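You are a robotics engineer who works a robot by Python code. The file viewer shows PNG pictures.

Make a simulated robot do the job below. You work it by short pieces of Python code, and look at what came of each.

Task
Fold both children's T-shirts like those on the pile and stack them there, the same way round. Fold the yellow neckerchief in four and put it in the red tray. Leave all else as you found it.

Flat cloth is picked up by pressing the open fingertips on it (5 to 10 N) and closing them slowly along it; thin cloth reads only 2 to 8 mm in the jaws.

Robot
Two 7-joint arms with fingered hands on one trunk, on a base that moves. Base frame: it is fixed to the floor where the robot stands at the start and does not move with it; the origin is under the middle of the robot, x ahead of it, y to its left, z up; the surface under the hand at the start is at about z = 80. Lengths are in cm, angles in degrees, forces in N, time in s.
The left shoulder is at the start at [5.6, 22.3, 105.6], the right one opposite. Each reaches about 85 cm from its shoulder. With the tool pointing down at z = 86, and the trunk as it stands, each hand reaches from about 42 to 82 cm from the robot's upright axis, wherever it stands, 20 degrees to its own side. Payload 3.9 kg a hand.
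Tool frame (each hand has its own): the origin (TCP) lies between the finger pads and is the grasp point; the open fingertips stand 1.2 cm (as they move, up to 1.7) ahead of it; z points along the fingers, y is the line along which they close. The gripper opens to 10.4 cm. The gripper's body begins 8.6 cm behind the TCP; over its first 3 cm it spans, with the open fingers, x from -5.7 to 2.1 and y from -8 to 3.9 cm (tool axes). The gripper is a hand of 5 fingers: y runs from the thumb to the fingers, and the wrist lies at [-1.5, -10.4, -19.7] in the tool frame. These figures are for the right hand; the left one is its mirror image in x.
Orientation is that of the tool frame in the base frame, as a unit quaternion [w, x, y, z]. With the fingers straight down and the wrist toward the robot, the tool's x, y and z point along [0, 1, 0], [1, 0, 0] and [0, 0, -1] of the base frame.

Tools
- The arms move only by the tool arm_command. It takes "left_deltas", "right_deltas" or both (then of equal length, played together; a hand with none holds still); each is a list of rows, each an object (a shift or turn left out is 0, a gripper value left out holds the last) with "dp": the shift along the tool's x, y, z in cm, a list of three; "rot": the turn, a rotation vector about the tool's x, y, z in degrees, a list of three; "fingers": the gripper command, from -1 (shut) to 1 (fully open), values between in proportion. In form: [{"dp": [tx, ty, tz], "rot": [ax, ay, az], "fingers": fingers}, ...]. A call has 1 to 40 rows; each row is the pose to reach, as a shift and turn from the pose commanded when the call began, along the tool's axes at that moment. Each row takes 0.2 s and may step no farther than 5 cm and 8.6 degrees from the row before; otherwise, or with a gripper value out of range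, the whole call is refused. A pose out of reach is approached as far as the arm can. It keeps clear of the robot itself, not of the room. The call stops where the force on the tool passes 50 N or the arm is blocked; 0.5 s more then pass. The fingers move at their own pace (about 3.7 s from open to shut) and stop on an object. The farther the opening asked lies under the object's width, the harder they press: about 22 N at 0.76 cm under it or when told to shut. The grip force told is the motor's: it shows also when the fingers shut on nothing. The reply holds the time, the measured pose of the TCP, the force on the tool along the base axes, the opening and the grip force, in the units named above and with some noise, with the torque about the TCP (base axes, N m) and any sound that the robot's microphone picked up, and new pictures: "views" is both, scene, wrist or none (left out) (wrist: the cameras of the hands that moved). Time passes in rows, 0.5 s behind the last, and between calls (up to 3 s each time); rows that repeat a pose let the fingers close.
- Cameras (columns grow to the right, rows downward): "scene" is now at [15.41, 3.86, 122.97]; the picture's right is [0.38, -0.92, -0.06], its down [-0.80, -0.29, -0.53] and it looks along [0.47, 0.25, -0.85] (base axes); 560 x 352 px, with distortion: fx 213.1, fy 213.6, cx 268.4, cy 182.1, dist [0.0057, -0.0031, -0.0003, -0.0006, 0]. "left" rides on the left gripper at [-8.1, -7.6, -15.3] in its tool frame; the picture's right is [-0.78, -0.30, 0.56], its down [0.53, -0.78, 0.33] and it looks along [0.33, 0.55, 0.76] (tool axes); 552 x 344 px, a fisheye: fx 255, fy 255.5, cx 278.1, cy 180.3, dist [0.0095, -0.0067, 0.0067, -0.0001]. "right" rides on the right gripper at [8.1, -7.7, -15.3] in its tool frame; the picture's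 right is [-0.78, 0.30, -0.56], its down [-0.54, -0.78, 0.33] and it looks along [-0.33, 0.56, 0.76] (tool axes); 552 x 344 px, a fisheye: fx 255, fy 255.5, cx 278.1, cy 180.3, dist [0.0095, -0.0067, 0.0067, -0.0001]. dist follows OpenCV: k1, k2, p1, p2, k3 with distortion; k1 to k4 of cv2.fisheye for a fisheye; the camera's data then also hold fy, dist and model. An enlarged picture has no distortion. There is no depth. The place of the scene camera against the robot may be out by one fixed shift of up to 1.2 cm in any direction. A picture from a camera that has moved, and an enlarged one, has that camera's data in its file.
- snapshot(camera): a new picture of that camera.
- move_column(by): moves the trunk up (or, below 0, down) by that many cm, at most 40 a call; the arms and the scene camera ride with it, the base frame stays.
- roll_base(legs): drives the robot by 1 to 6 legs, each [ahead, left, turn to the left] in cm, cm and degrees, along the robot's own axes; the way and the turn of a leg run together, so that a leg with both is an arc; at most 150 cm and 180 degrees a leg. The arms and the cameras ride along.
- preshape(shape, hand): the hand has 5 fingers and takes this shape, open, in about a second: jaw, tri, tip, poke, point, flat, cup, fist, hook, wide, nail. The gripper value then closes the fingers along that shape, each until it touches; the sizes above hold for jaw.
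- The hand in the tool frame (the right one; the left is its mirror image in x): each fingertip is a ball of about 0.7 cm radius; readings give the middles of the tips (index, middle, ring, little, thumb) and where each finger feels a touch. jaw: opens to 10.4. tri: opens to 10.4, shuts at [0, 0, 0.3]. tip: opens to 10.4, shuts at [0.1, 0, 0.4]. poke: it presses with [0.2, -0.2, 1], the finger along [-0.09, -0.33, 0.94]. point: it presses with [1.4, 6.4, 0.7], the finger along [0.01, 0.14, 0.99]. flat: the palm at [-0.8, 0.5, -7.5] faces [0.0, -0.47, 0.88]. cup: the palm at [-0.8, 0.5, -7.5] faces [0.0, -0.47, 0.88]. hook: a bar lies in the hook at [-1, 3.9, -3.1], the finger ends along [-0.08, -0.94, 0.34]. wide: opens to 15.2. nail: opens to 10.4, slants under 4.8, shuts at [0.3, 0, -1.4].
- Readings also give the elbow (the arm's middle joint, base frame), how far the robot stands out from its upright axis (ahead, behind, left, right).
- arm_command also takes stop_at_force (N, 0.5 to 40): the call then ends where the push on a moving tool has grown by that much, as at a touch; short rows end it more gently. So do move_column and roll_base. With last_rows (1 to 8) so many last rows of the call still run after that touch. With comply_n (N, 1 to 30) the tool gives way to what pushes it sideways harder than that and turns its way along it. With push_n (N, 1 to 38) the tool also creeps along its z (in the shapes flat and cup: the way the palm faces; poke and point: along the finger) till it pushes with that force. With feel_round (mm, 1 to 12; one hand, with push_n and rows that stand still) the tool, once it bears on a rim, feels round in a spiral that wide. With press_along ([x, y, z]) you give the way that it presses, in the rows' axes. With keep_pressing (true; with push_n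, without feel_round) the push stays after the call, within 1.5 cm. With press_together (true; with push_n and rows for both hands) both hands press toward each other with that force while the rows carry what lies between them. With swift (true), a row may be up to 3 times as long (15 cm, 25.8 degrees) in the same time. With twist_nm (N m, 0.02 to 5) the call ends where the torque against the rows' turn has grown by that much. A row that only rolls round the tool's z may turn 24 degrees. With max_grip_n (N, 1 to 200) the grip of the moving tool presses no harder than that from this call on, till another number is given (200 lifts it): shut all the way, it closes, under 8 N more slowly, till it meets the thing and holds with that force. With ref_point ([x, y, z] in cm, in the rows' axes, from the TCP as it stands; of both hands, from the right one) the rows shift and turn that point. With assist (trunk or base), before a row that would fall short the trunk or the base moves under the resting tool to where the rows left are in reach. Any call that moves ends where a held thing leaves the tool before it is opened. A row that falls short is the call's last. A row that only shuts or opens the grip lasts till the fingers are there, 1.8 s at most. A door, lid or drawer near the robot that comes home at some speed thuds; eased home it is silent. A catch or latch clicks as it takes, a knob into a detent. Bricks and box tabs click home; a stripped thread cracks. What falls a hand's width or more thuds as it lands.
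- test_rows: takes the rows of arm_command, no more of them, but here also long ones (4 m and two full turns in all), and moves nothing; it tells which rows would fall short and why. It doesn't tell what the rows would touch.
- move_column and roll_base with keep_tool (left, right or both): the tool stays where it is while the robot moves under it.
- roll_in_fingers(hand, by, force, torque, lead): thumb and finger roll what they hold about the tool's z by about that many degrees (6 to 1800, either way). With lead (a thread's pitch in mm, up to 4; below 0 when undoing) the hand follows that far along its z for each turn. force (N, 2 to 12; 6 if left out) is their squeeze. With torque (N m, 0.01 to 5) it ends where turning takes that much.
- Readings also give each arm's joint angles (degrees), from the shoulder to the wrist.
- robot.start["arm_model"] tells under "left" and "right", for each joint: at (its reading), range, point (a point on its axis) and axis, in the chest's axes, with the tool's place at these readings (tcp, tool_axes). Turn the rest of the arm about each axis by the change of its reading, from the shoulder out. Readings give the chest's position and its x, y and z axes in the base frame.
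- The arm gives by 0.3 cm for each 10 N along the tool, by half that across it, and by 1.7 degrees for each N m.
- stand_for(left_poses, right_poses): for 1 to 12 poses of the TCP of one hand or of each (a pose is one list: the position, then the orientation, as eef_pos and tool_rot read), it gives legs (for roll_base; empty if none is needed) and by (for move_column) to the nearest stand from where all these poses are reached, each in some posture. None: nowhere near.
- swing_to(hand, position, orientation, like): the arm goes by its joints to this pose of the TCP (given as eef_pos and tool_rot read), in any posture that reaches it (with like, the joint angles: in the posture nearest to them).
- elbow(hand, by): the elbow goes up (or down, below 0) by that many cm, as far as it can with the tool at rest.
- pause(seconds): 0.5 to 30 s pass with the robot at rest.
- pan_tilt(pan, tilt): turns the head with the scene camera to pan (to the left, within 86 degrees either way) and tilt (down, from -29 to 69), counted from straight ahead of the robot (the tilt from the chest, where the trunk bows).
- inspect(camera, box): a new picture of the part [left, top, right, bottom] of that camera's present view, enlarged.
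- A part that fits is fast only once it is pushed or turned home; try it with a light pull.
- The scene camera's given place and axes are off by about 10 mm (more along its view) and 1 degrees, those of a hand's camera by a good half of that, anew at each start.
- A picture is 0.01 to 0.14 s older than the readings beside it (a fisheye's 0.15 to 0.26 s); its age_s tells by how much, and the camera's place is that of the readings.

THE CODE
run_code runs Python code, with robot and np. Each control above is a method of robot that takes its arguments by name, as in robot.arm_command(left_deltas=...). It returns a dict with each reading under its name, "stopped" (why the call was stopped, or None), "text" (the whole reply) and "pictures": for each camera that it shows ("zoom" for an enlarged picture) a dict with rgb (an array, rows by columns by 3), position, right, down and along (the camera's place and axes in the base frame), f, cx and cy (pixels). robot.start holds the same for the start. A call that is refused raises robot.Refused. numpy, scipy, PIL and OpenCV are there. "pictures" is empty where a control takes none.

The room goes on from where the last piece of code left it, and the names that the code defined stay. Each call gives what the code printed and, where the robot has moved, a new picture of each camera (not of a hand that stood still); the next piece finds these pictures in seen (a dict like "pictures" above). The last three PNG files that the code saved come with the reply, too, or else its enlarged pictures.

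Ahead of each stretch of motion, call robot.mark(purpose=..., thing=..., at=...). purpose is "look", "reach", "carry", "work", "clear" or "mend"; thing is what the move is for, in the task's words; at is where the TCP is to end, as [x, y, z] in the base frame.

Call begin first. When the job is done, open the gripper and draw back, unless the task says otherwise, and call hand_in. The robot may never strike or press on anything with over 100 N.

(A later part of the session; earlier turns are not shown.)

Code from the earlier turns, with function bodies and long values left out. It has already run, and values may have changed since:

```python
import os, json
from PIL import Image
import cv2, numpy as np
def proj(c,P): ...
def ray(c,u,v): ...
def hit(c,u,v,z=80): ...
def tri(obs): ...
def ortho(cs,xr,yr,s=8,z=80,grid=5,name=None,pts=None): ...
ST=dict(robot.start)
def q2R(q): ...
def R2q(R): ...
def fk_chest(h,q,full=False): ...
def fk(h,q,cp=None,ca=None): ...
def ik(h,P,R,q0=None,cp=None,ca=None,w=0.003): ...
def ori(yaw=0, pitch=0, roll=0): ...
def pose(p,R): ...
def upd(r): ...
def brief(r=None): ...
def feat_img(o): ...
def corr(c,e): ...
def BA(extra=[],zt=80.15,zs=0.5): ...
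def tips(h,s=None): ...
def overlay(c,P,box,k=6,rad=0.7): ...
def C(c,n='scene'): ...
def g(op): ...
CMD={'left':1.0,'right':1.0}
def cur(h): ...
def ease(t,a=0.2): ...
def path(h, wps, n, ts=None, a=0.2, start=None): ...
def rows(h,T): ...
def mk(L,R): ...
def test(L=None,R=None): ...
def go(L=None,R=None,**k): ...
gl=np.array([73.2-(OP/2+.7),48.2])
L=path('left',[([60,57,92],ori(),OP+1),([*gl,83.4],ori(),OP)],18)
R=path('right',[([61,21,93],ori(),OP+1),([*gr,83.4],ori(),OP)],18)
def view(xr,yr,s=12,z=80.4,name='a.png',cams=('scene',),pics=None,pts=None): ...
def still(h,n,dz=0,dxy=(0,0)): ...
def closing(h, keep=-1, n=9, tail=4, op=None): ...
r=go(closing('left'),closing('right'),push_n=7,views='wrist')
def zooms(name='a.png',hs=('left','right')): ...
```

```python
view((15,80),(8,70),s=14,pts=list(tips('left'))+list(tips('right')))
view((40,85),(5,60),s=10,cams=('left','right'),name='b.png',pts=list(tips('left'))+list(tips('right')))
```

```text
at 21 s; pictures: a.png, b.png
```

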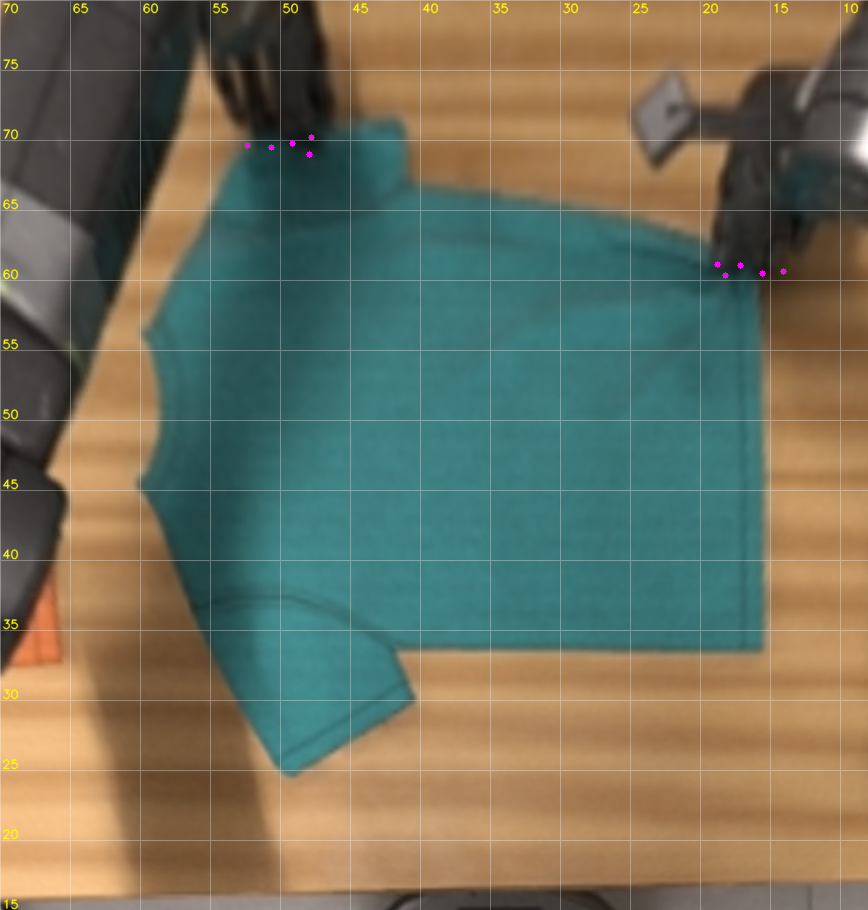

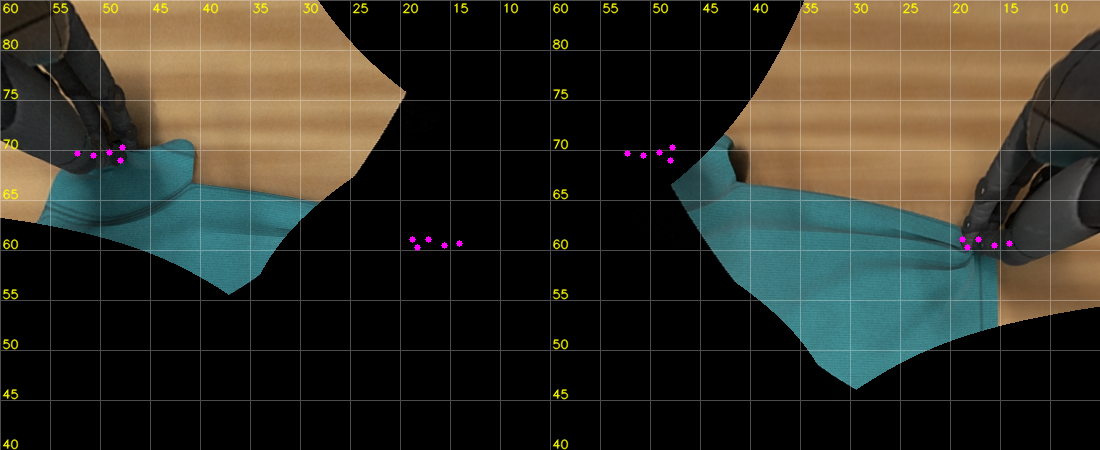

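```python
robot.mark(purpose='work', thing="teal T-shirt, fold far side in", at=[49.3,48.0,83])
L=path('left',[([66.0,48,87.3],ori(0,8)),([59.2,48,90.3],ori(0,17))],9)
R=path('right',[([59.7,18.2,83.0],ori(0,8)),([58.0,18.2,84.3],ori(0,17))],9)
r=go(L,R,views='both')
zooms()
z=robot.inspect(camera='scene',box=[170,100,350,220]); Image.fromarray(z['pictures']['zoom']['rgb']).resize((1120,746)).save('b.png')
```

```text
t 23.8 stopped: None
l [59.19, 48.11, 89.79] F [-0.1, 0.0, -0.2] op 0.0 g 21.9 q [40.5, 23.6, -40.4, 99.3, 7.5, -73.0, 43.4] el [22.3, 68.6, 95.6]
r [57.92, 18.21, 83.84] F [0.5, 0.1, -0.8] op 0.05 g 21.8 q [86.9, 36.4, -117.8, 97.8, -164.0, 53.7, -77.1] el [29.1, -6.0, 115.2]
at 24 s; pictures: scene, right, left, a.png, b.png
```

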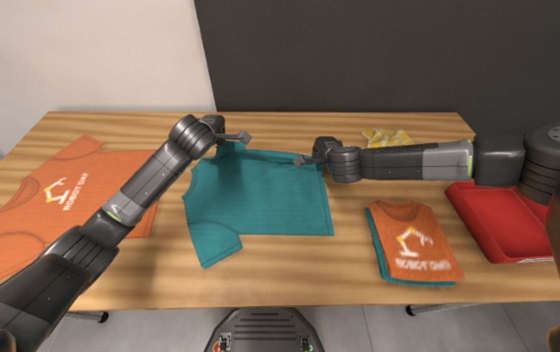

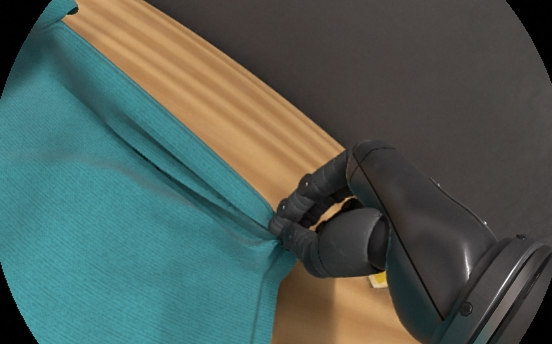

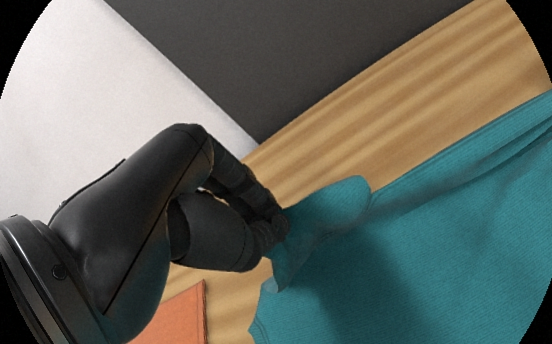

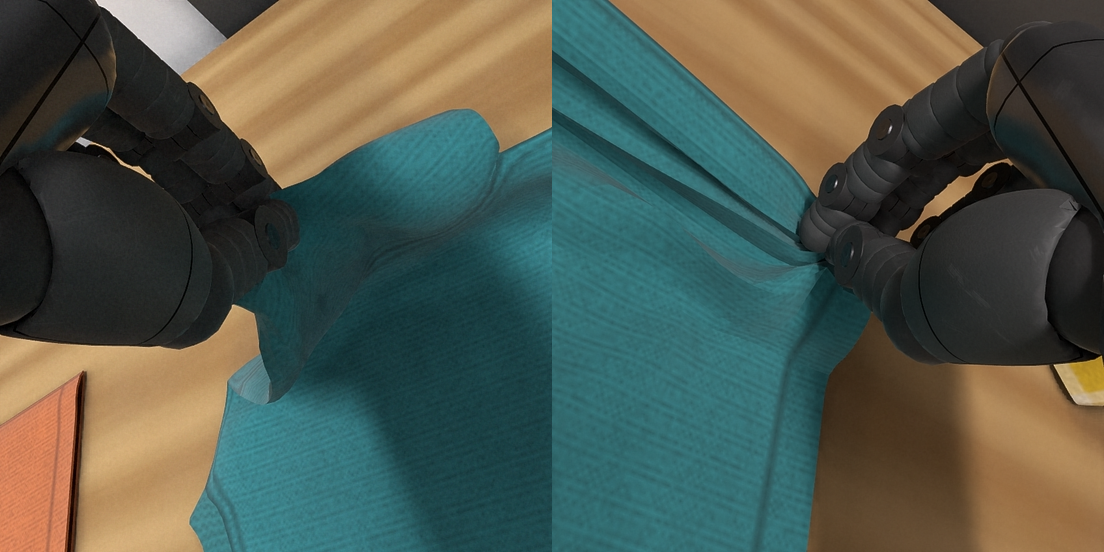

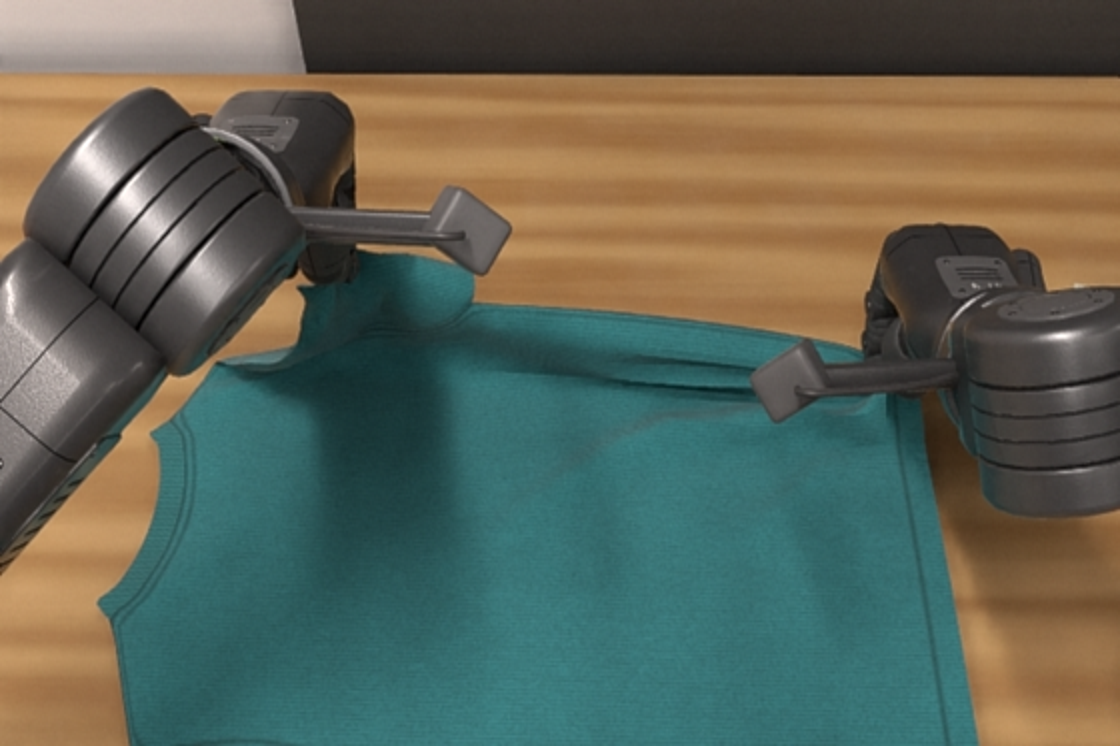

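```python
L=path('left',[([53.0,48,87.6],ori(0,22)),([49.0,48,82.8],ori(0,25))],9)
R=path('right',[([56.2,18.0,84.3],ori(0,17)),([54.6,17.8,82.8],ori(0,17))],9)
t=test(L,R)
if 'every row' in t:
    r=go(L,R,views='both')
    zooms()
    view((15,80),(8,70),s=14,name='b.png',pts=list(tips('left'))+list(tips('right')))
```

```text
left max step 1.83 1.5
right max step 0.61 0.1
right hand would fall short: row 4, 6, 7, 8, 9 (row 4: joint 5 at its end (1 is at the shoulder); short by 0.3 cm and 0.0 degrees; another posture of the arm reaches the last pose; with assist the robot looks for a place from which the rows are in reach)
left fingertips at the last pose, as now bent (base frame): [[50.2, 47.9, 82.8], [49.3, 49.1, 82.7], [49.0, 50.7, 82.8], [48.6, 52.2, 83.9], [49.0, 47.6, 82.8]]
right fingertips at the last pose, as now bent (base frame): [[55.0, 18.4, 82.6], [55.5, 16.6, 82.7], [54.8, 15.0, 82.8], [54.5, 13.4, 84.0], [54.9, 17.6, 83.0]]
at 27 s; pictures: scene
```

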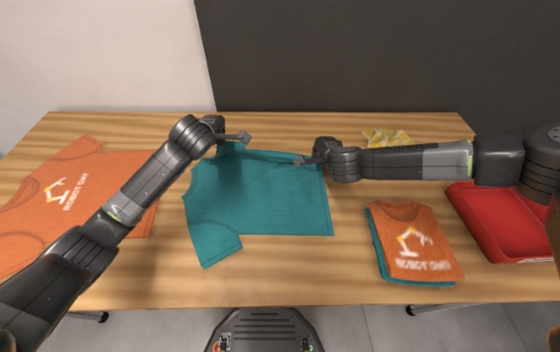

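```python
R=path('right',[([56.2,18.0,84.3],ori(0,13)),([54.6,17.8,82.8],ori(0,9))],9)
t=test(L,R)
if 'every row' in t:
    r=go(L,R,views='both')
    zooms()
    view((15,80),(8,70),s=14,name='b.png',pts=list(tips('left'))+list(tips('right')))
```

```text
left max step 1.83 1.5
right max step 0.61 1.1
every row is in reach
left fingertips at the last pose, as now bent (base frame): [[50.2, 47.9, 82.8], [49.3, 49.1, 82.7], [49.0, 50.7, 82.8], [48.6, 52.2, 83.9], [49.0, 47.6, 82.8]]
right fingertips at the last pose, as now bent (base frame): [[55.0, 18.4, 82.5], [55.5, 16.6, 82.5], [54.8, 15.0, 82.8], [54.7, 13.4, 84.0], [54.9, 17.6, 82.9]]
t 32.6 stopped: None
l [48.98, 48.03, 82.86] F [-0.1, -0.7, -0.1] op 0.0 g 22.1 q [18.1, 30.3, -43.9, 115.1, -15.7, -64.3, 56.8] el [11.5, 72.0, 91.1]
r [54.58, 17.78, 82.79] F [0.2, 0.0, -0.3] op 0.02 g 22.1 q [88.7, 37.9, -119.1, 101.0, -154.4, 53.4, -81.9] el [28.7, -6.7, 116.0]
at 33 s; pictures: scene, right, left, a.png, b.png
```

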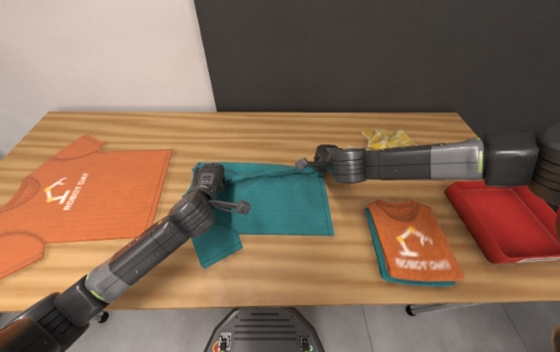

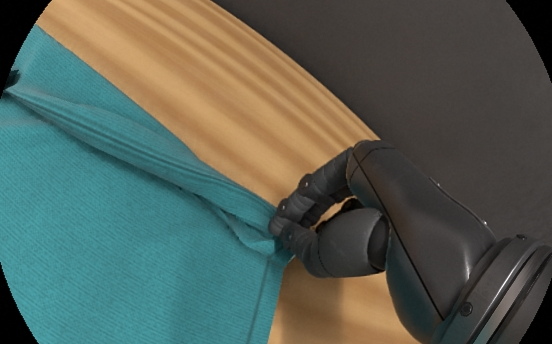

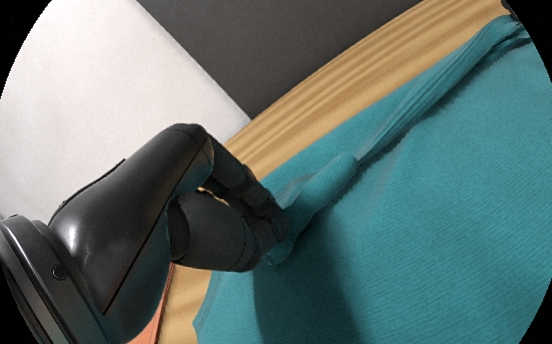

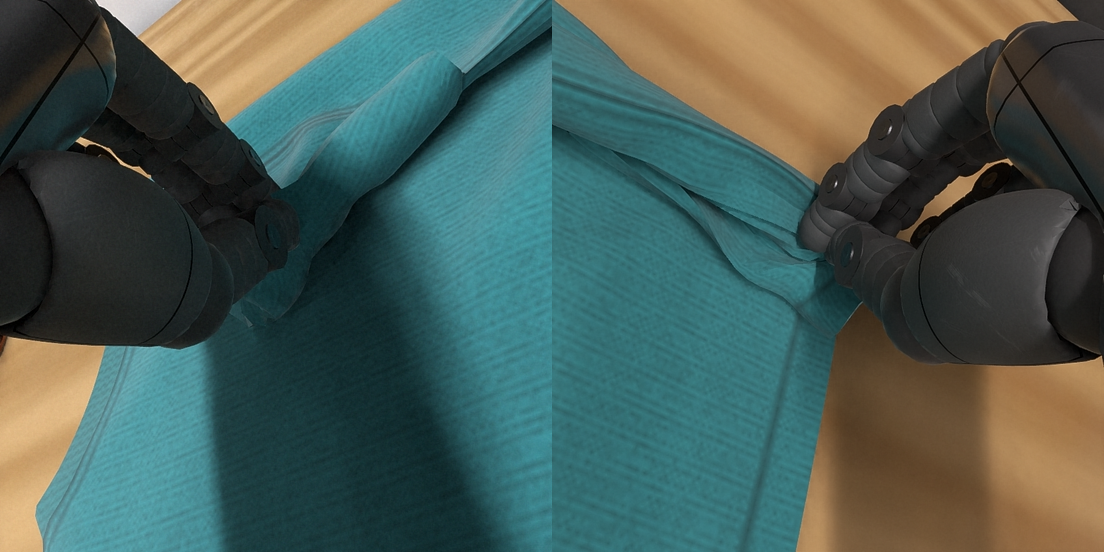

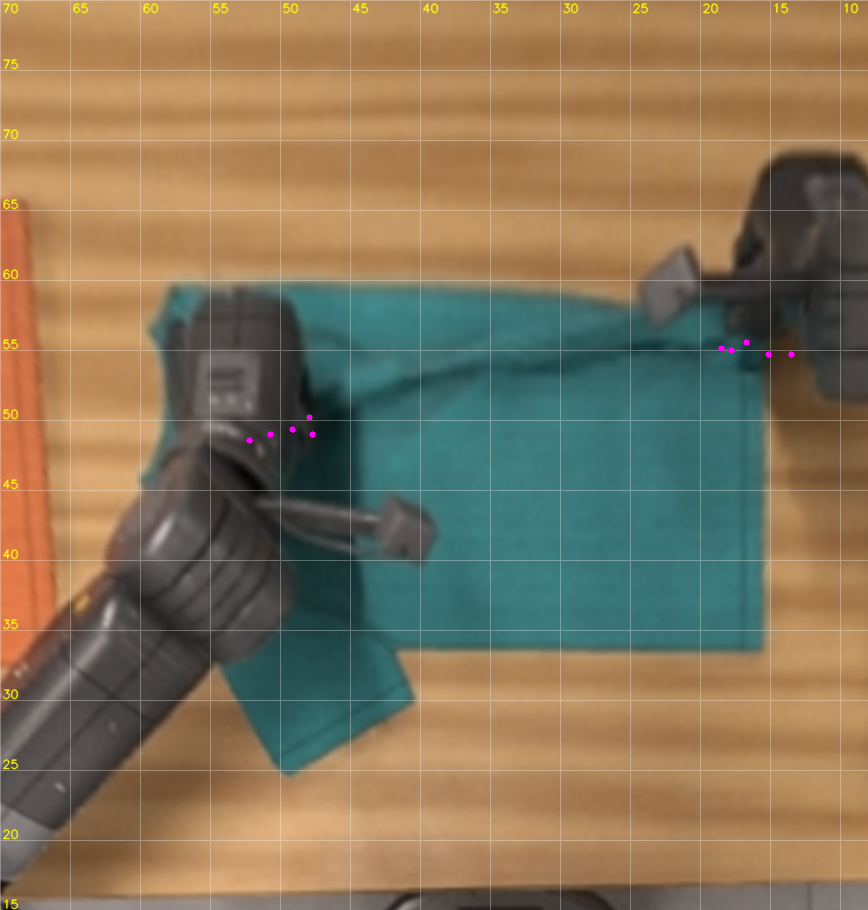

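```python
robot.mark(purpose='clear', thing="teal T-shirt", at=[47,48,83.6])
L=path('left',[([47.2,48,83.8],ori(0,22),3.0)],7,a=0)
R=path('right',[([53.0,17.8,82.6],ori(0,7),3.0)],7,a=0)
r=go(L,R,views='both')
zooms()
```

```text
t 35.1 stopped: None
l [47.23, 47.99, 83.76] F [-0.3, -0.2, -0.1] op 2.9 g 0.0 q [17.9, 31.0, -43.4, 119.2, -12.2, -69.2, 54.9] el [11.3, 72.4, 91.2]
r [52.97, 17.75, 82.64] F [0.3, 0.0, -0.4] op 2.9 g 0.1 q [89.2, 38.9, -119.4, 103.4, -152.4, 54.3, -82.7] el [28.4, -7.2, 116.3]
at 35 s; pictures: scene, right, left, a.png
```

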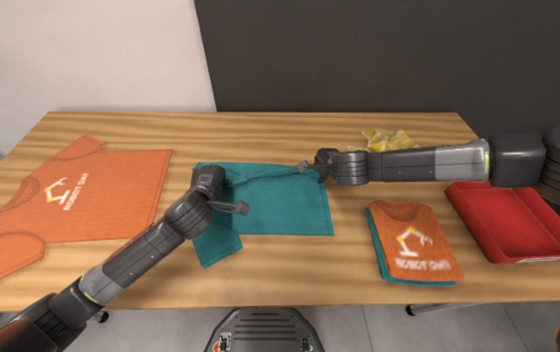

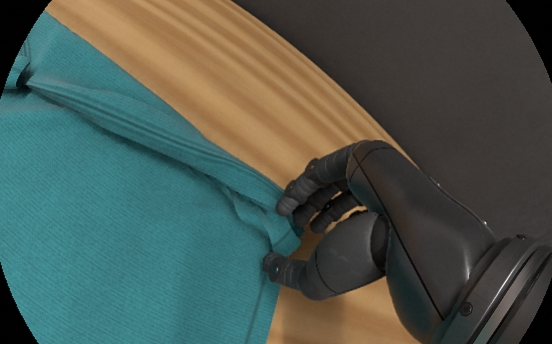

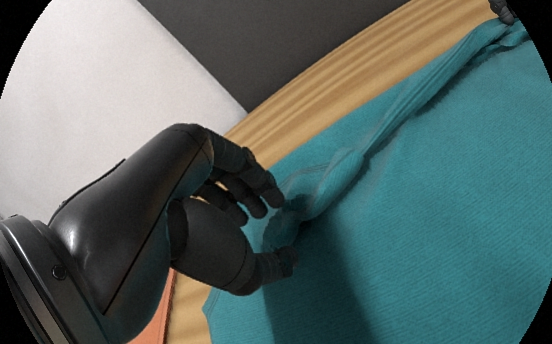

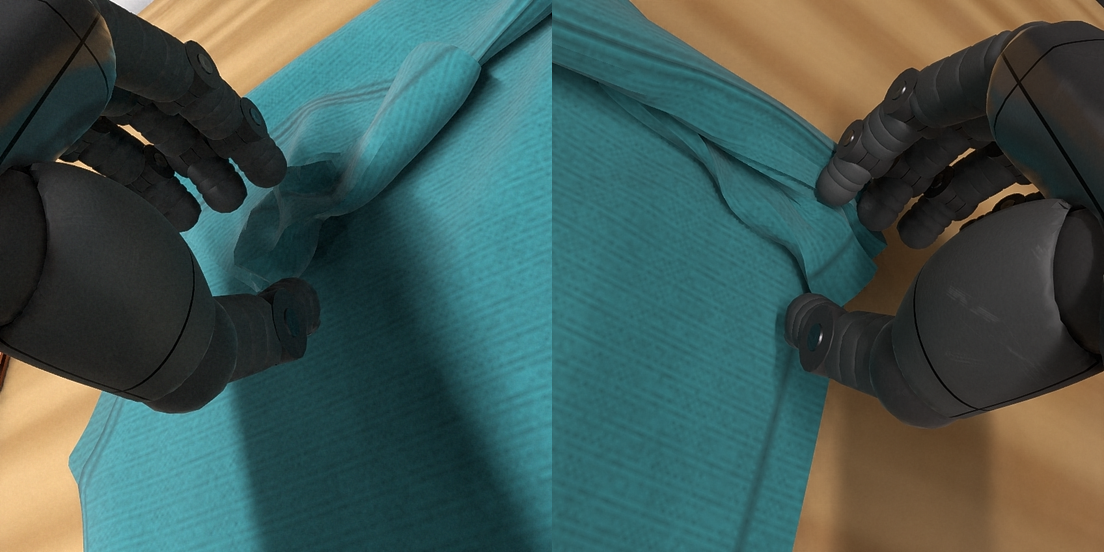

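```python
L=path('left',[([47,50,87],ori(0,12),2.4),([47,56,91],ori(0,0),2.0)],8)
R=path('right',[([53.5,17,86],ori(0,3),2.4),([55,15,89],ori(0,0),2.0)],8)
r=go(L,R,views='both')
def sview(xr,yr,s=16,z=80.6,name='a.png',pts=None,cam='scene',grid=5):
    c=C(robot.snapshot(camera=cam)['pictures'][cam],cam)
    X,Y=np.meshgrid(np.linspace(*xr,9),np.linspace(*yr,9)); u,v=proj(c,np.stack([X,Y,0*X+z],-1)); m=u>-900
    h,w=c['rgb'].shape[:2]
    b=[int(max(0,u[m].min()-3)),int(max(0,v[m].min()-3)),int(min(w,u[m].max()+3)),int(min(h,v[m].max()+3))]
    zc=C(robot.inspect(camera=cam,box=b)['pictures']['zoom'],cam)
    ortho([c,zc],xr,yr,s=s,z=z,name=name,pts=pts,grid=grid); return zc
z1=sview((38,66),(10,64),s=20)
z2=sview((46,64),(10,40),s=30,cam='right',name='b.png')
z3=sview((42,64),(32,62),s=30,cam='left',name='c.png')
```

```text
t 37.2 stopped: None
l [47.0, 55.95, 90.98] F [0.0, -0.4, -0.5] op 2.05 g 0.1 q [33.3, 38.4, -29.8, 119.3, 29.3, -92.4, 40.4] el [17.2, 76.2, 96.9]
r [54.98, 15.02, 88.97] F [0.1, 0.1, -0.2] op 2.09 g 0.0 q [100.1, 41.6, -119.2, 100.2, -128.4, 50.6, -101.3] el [27.4, -8.4, 121.2]
at 37 s; pictures: scene, right, left, a.png, b.png, c.png
```

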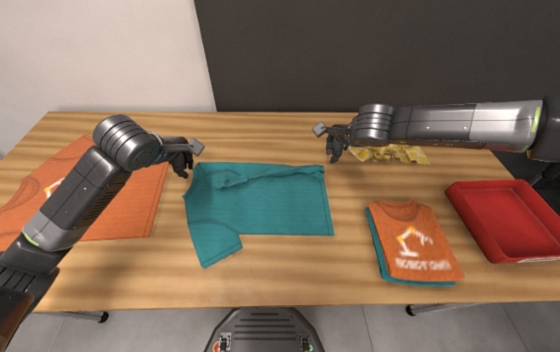

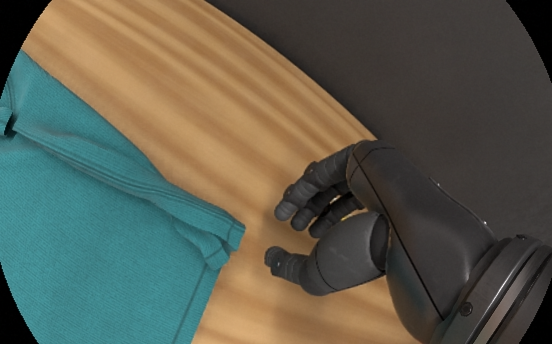

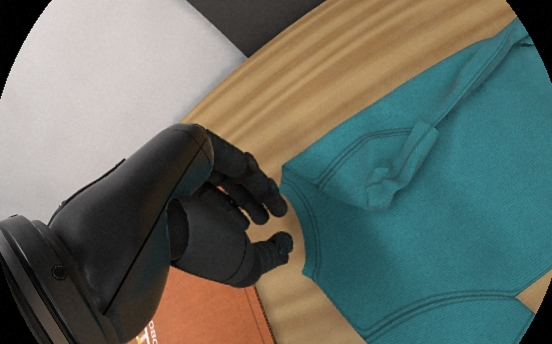

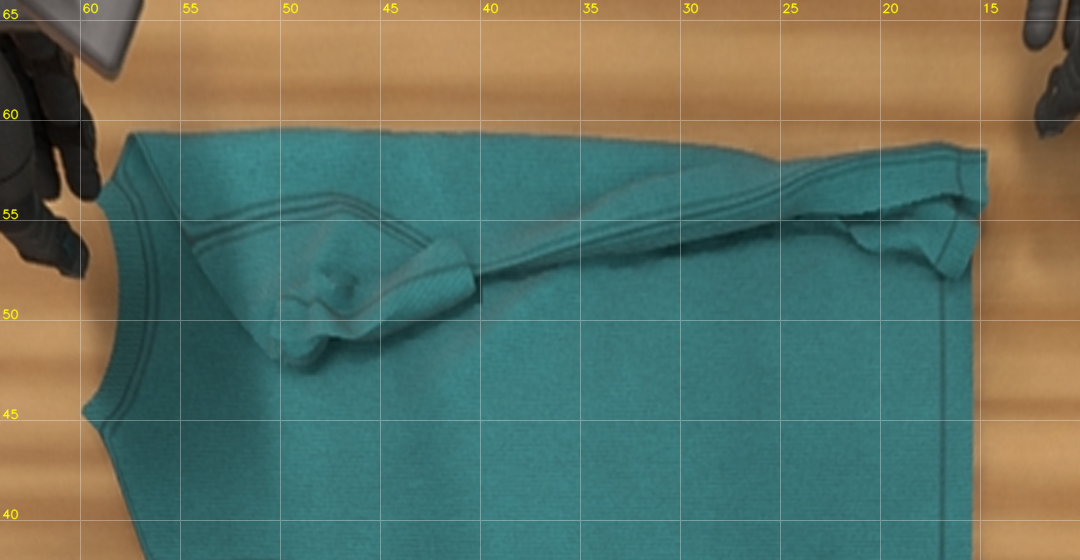

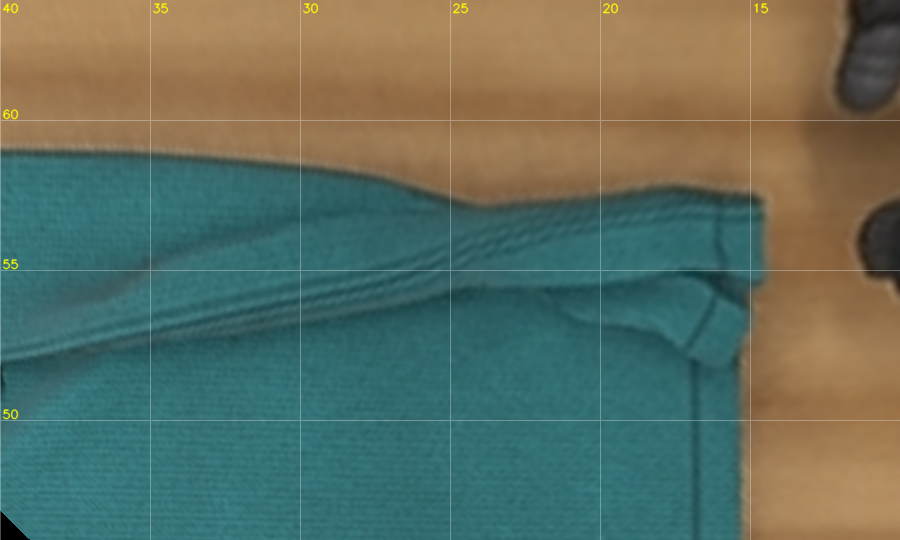

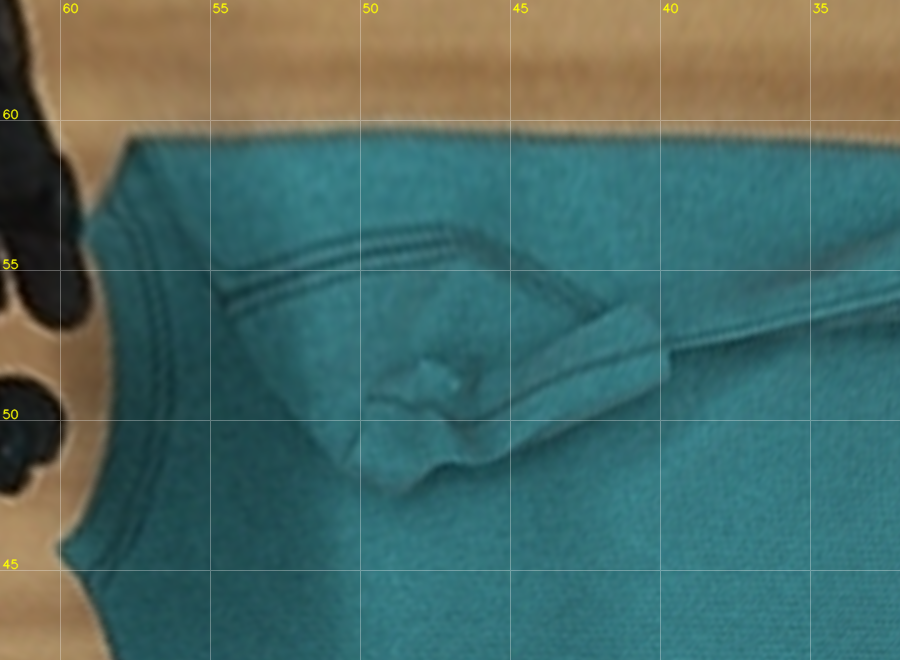

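```python
robot.mark(purpose='mend', thing="teal T-shirt, pleated hem corner", at=[56.7,16.3,81.4])
R=path('right',[([56.6,16.2,85],ori(),1.6),([56.7,16.3,82.3],ori(),1.6)],7)
r=go(None,R)
r=go(None,still('right',5,-0.5),push_n=6,views='wrist'); print(tips('right'))
a=robot.inspect(camera='right',box=[200,160,360,310])['pictures']['zoom']['rgb']
r=go(None,closing('right',keep=0.5,n=5,tail=4),push_n=6,views='wrist'); print(tips('right'))
b=robot.inspect(camera='right',box=[200,160,360,310])['pictures']['zoom']['rgb']
Image.fromarray(np.hstack([a,b])).save('a.png')
```

```text
t 39.2 stopped: None
l [47.0, 55.95, 90.98] F [0.0, -0.5, -0.2] op 2.05 g 0.1 q [33.6, 38.4, -29.8, 119.5, 29.4, -92.8, 40.4] el [17.3, 76.2, 96.8]
r [56.67, 16.31, 82.27] F [0.0, -0.2, 0.3] op 1.54 g 0.0 q [92.4, 35.3, -120.7, 90.6, -133.3, 45.4, -97.5] el [29.7, -5.5, 117.5]
t 40.3 stopped: None
l [46.97, 55.99, 90.94] F [-0.1, -0.3, 0.0] op 2.05 g 0.1 q [33.5, 38.4, -29.8, 119.4, 29.4, -92.7, 40.4] el [17.3, 76.2, 96.8]
r [56.7, 16.43, 81.69] F [-0.6, -0.4, 6.1] op 1.66 g 0.0 q [91.6, 34.8, -120.7, 89.7, -133.6, 44.9, -97.4] el [29.8, -5.3, 117.1]
[[58.23 17.06 81.28]
 [58.18 15.25 81.29]
 [58.23 13.81 81.53]
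 [58.51 12.22 82.76]
 [55.14 16.39 81.38]]
t 44.0 stopped: stopped in row 9 (right hand): the held thing left the tool; the commanded pose is now the measured one
l [47.02, 55.98, 90.94] F [-0.3, -0.4, -0.2] op 2.05 g 0.1 q [33.6, 38.4, -29.8, 119.4, 29.4, -92.7, 40.4] el [17.3, 76.2, 96.8]
r [57.21, 16.34, 81.09] F [-0.3, 0.6, 1.9] op 0.0 g 21.8 q [90.7, 34.4, -120.5, 88.3, -134.3, 44.2, -97.2] el [29.9, -5.0, 116.6]
[[57.55 16.74 80.77]
 [57.8  15.03 80.84]
 [57.26 13.65 81.14]
 [57.4  12.16 82.27]
 [57.39 15.86 81.19]]
at 44 s; pictures: scene, right, a.png
```

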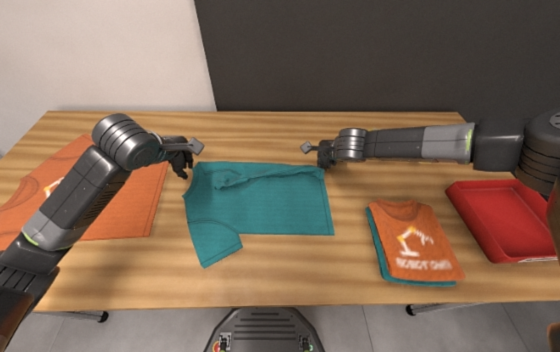

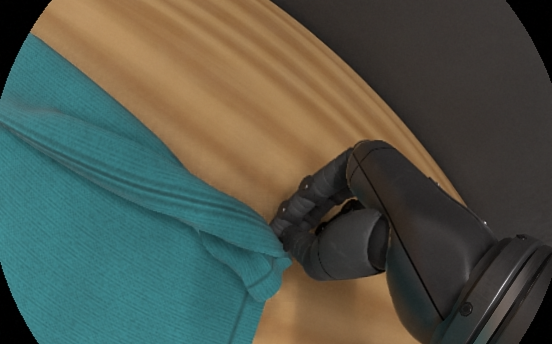

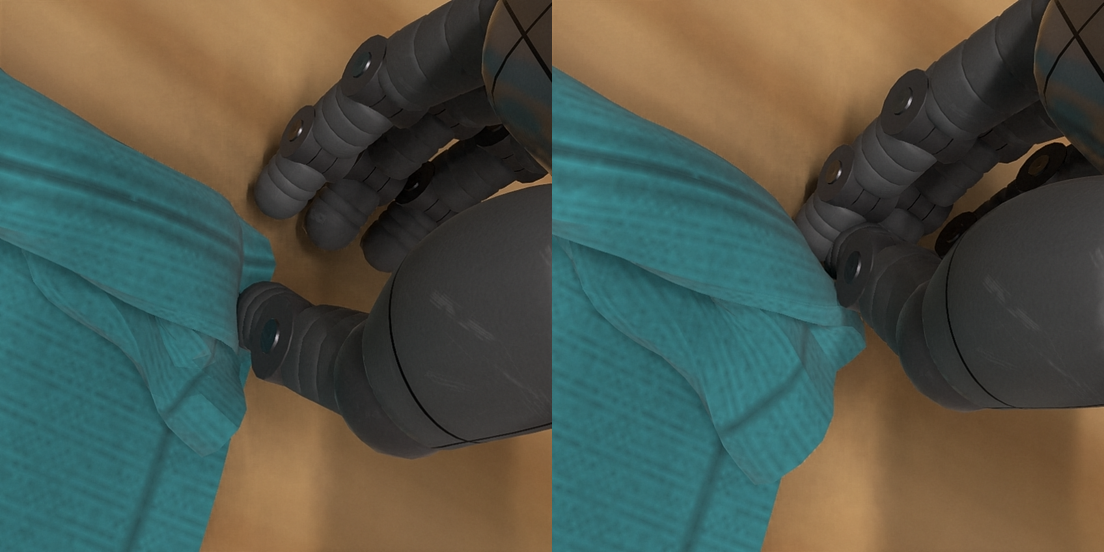

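```python
CMD['right']=-1
R=path('right',[([58.0,16.6,84.5],ori(),0)],4)
r=go(None,R,views='wrist'); print(r['text'])
a=robot.inspect(camera='right',box=[150,150,360,330])['pictures']['zoom']['rgb']
Image.fromarray(a).save('a.png')
```

```text
t 45.4 stopped: None
l [47.0, 55.98, 90.96] F [-0.2, -0.4, 0.2] op 2.05 g 0.0 q [33.5, 38.5, -29.7, 119.5, 29.4, -92.7, 40.4] el [17.3, 76.3, 96.8]
r [57.9, 16.54, 84.44] F [0.0, -0.2, -0.1] op 0.0 g 3.2 q [94.5, 34.8, -119.8, 89.5, -129.3, 45.9, -100.9] el [29.8, -5.2, 118.5]
time: 45.4
left_eef_pos: [47.0, 55.98, 90.96]
left_tool_rot: [0.0, 0.706, 0.708, -0.001]
left_wrist_force: [-0.2, -0.4, 0.2]
left_wrist_torque: [0.05, -0.01, 0.02]
left_opening: 2.05
left_grip_force: 0.0
left_shape: jaw
left_fingertips: [[-0.66, 1.72, 0.36], [1.1, 1.73, 0.39], [2.7, 1.78, -0.06], [4.27, 2.01, -1.13], [0.0, -1.8, 0.27]]
left_joint angles: [33.5, 38.5, -29.7, 119.5, 29.4, -92.7, 40.4]
left_elbow: [17.3, 76.3, 96.8]
right_eef_pos: [57.9, 16.54, 84.44]
right_tool_rot: [-0.001, 0.706, 0.708, 0.0]
right_wrist_force: [0.0, -0.2, -0.1]
right_wrist_torque: [0.02, -0.01, 0.02]
right_opening: 0.0
right_grip_force: 3.2
right_shape: jaw
right_fingertips: [[0.68, 0.03, 0.32], [-1.21, 0.46, 0.42], [-2.74, 0.45, -0.05], [-4.17, 0.51, -1.27], [-0.16, 0.37, -0.21]]
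right_joint angles: [94.5, 34.8, -119.8, 89.5, -129.3, 45.9, -100.9]
right_elbow: [29.8, -5.2, 118.5]
right joints allow a turn about the tool's z of: [120.0, -30.0]
trunk travel left (down, up): [-29.8, 9.4]
robot x, y, heading: [-0.27, 34.57, 0.0]
stands out: [63.0, 37.0, 50.0, 48.0]
chest position: [-1.86, 34.38, 118.33]
chest axes: [[0.9994, -0.0008, -0.0345], [0.0008, 1.0, -0.0001], [0.0345, 0.0001, 0.9994]]
head pan, tilt: [0.0, 52.1]
at 45 s; pictures: scene, right, a.png
```

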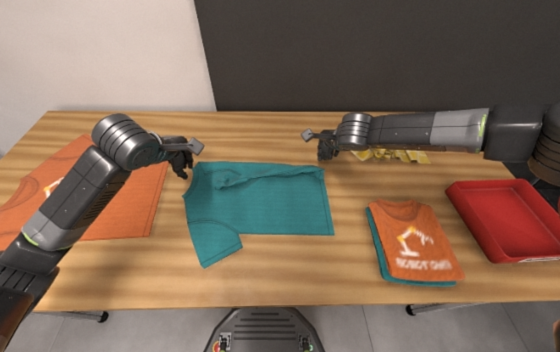

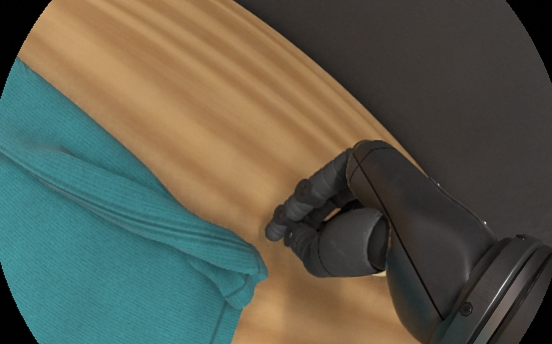

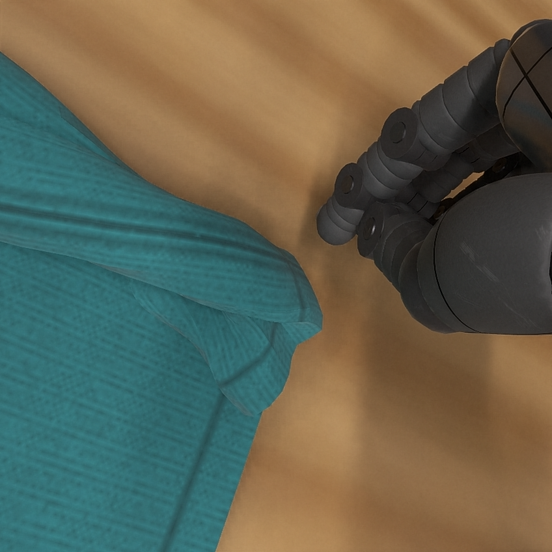

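```python
def multi(xr,yr,s=30,z=81.0,cams=('scene','right'),name='a.png',pts=None,grid=2):
    ims=[]; out={}
    for n in cams:
        out[n]=sview(xr,yr,s=s,z=z,name='t.png',cam=n,pts=pts,grid=grid); ims.append(np.array(Image.open('t.png')))
    os.remove('t.png'); Image.fromarray(np.hstack(ims)).save(name); return out
zz=multi((48,62),(12,32),s=30,z=81.2)
Image.fromarray(robot.inspect(camera='left',box=[440,0,552,90])['pictures']['zoom']['rgb']).save('b.png')
```

```text
at 45 s; pictures: a.png, b.png
```

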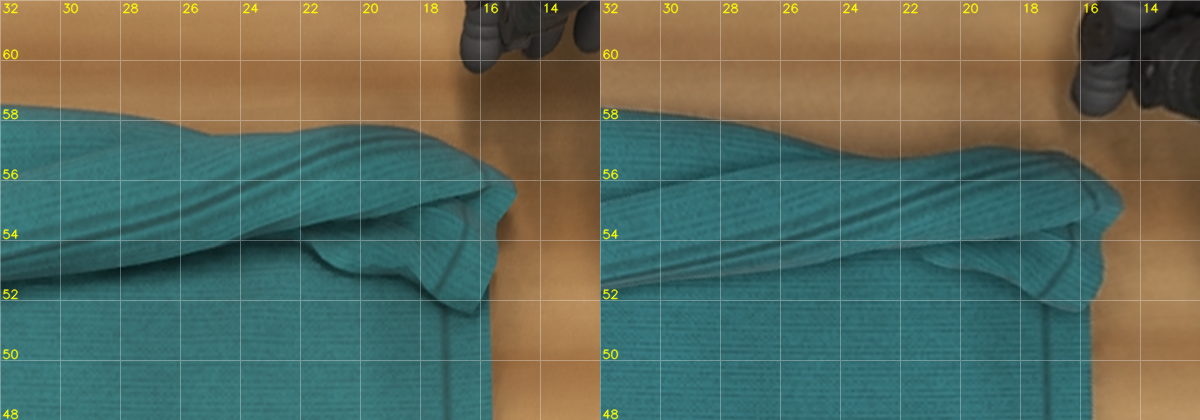

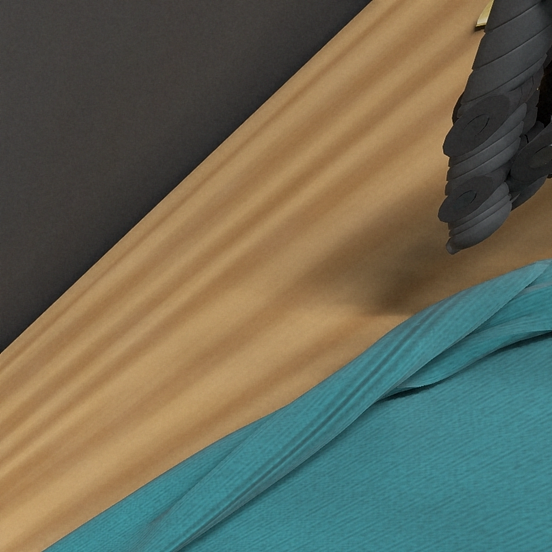

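```python
R=path('right',[([56.5,18.0,84.8],ori(),2.2),([56.1,18.4,81.9],ori(),2.2)],9,ts=[1,2])
r=go(None,R,views='wrist'); print(tips('right'))
a=robot.inspect(camera='right',box=[200,160,360,310])['pictures']['zoom']['rgb']
r=go(None,closing('right',keep=0,n=5,tail=3),views='wrist'); print(tips('right'))
b=robot.inspect(camera='right',box=[200,160,360,310])['pictures']['zoom']['rgb']
Image.fromarray(np.hstack([a,b])).save('a.png')
```

```text
t 48.5 stopped: None
l [47.0, 55.98, 90.95] F [-0.1, -0.3, 0.0] op 2.05 g 0.0 q [33.5, 38.4, -29.7, 119.5, 29.4, -92.7, 40.4] el [17.3, 76.2, 96.8]
r [56.19, 18.37, 81.9] F [0.1, 0.0, 0.1] op 1.73 g 1.1 q [90.9, 33.4, -119.3, 91.6, -136.2, 48.3, -93.8] el [30.2, -4.5, 116.8]
[[57.66 18.96 81.43]
 [57.81 17.29 81.45]
 [57.24 15.63 81.87]
 [57.36 14.16 83.04]
 [54.43 18.41 81.66]]
t 50.9 stopped: None
l [47.0, 55.99, 90.95] F [-0.1, -0.2, 0.0] op 2.05 g 0.1 q [33.5, 38.4, -29.7, 119.5, 29.4, -92.7, 40.4] el [17.3, 76.2, 96.8]
r [56.19, 18.38, 81.92] F [0.0, 0.2, 0.6] op 0.12 g 21.8 q [90.9, 33.4, -119.3, 91.6, -136.1, 48.3, -93.8] el [30.2, -4.5, 116.8]
[[57.03 18.43 81.5 ]
 [56.68 17.13 81.65]
 [56.3  15.61 81.93]
 [56.53 14.04 83.04]
 [55.78 18.3  81.74]]
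at 51 s; pictures: scene, right, a.png
```

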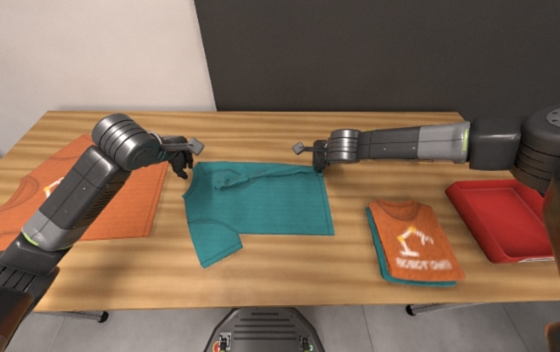

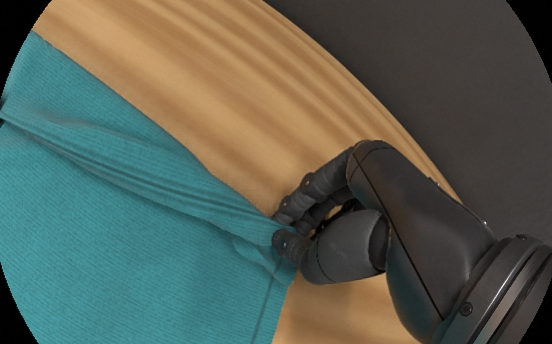

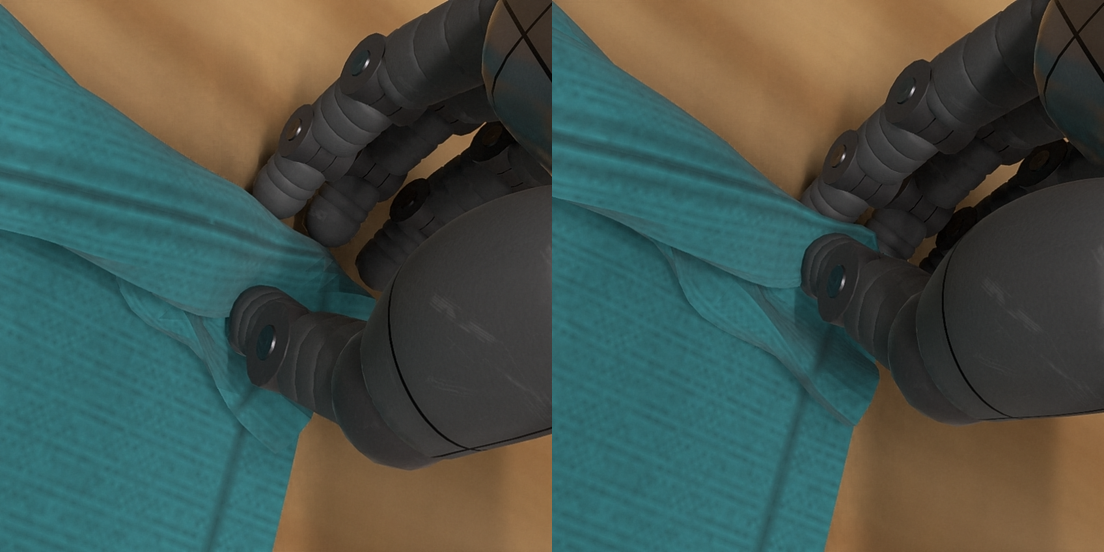

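```python
R=path('right',[([59.5,18.6,83.6],ori(),0),([62.6,18.8,84.6],ori(),0)],7)
r=go(None,R,views='wrist')
Image.fromarray(robot.inspect(camera='right',box=[100,100,360,340])['pictures']['zoom']['rgb']).save('b.png')
z1=sview((30,70),(10,64),s=18)
```

```text
t 52.9 stopped: None
l [47.0, 55.99, 90.95] F [-0.1, -0.3, 0.0] op 2.05 g 0.0 q [33.5, 38.5, -29.7, 119.6, 29.4, -92.7, 40.4] el [17.2, 76.3, 96.8]
r [62.55, 18.79, 84.52] F [-0.1, 0.2, -0.3] op 0.09 g 21.4 q [92.5, 27.0, -117.8, 75.8, -121.6, 43.6, -108.9] el [31.9, -1.3, 117.6]
at 53 s; pictures: scene, right, b.png, a.png
```

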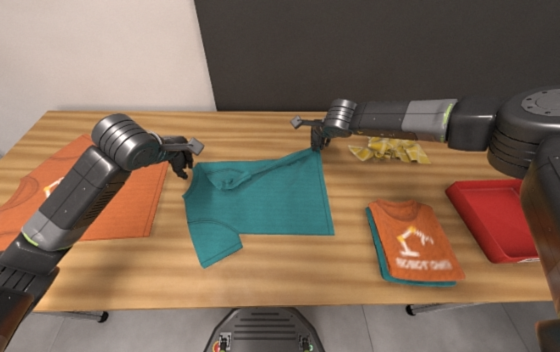

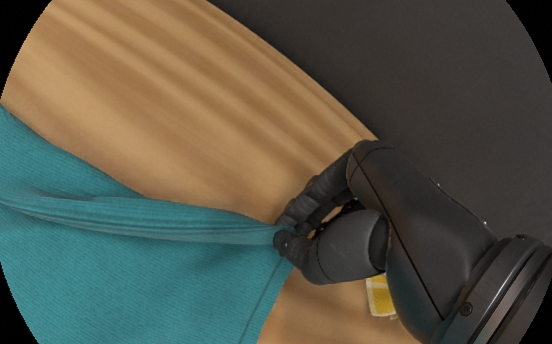

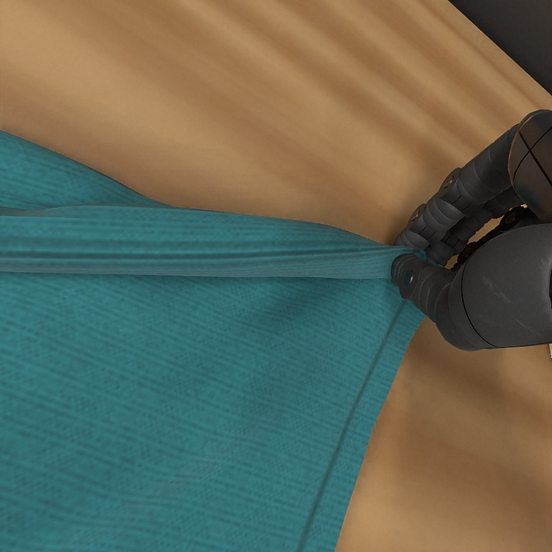

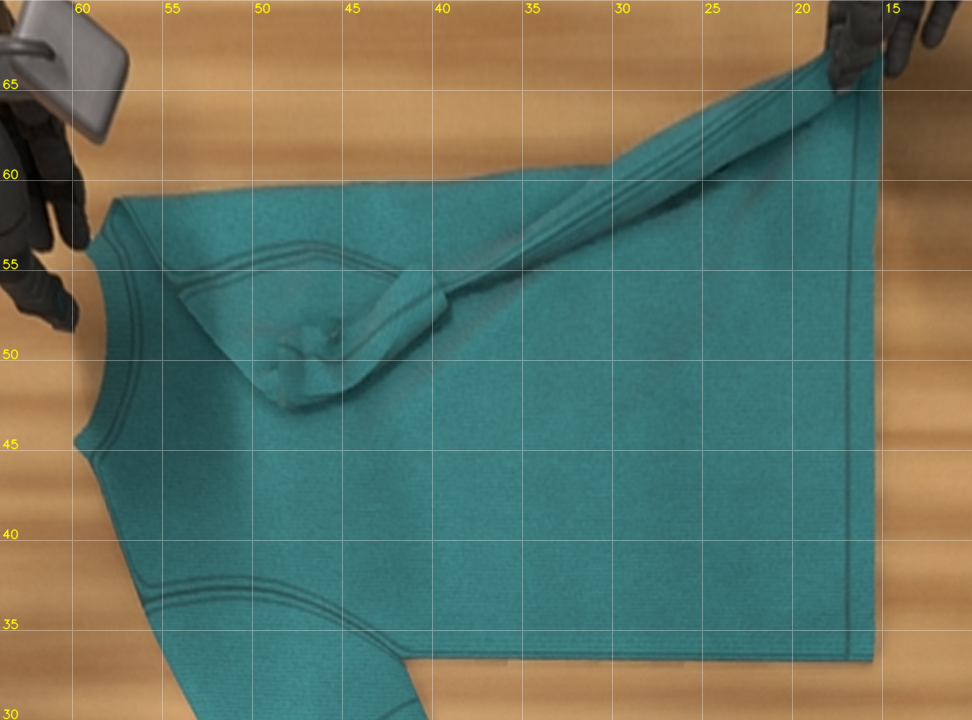

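```python
robot.mark(purpose='work', thing="teal T-shirt, fold far side in", at=[51.4,18,82.2])
R=path('right',[([58.5,18.3,87.0],ori(0,3),0),([54.0,18.0,85.6],ori(0,8),0),([51.4,18.0,82.3],ori(0,12),0)],11)
t=test(None,R)
r=go(None,R,views='wrist')
Image.fromarray(robot.inspect(camera='right',box=[60,60,360,340])['pictures']['zoom']['rgb']).save('b.png')
z1=sview((30,70),(10,64),s=18)
```

```text
right max step 1.66 1.6
every row is in reach
right fingertips at the last pose, as now bent (base frame): [[52.4, 18.2, 82.1], [52.0, 16.8, 82.2], [51.6, 15.3, 82.3], [51.5, 13.8, 83.5], [51.1, 17.9, 82.1]]
t 56.5 stopped: None
l [47.01, 55.97, 90.95] F [-0.2, -0.3, -0.1] op 2.05 g 0.2 q [33.4, 38.4, -29.8, 119.3, 29.4, -92.6, 40.4] el [17.2, 76.2, 96.8]
r [51.45, 18.0, 82.32] F [0.3, -0.1, -0.4] op 0.09 g 22.2 q [86.2, 40.5, -119.3, 108.7, -163.6, 59.7, -76.0] el [27.7, -7.9, 114.8]
at 56 s; pictures: scene, right, b.png, a.png
```

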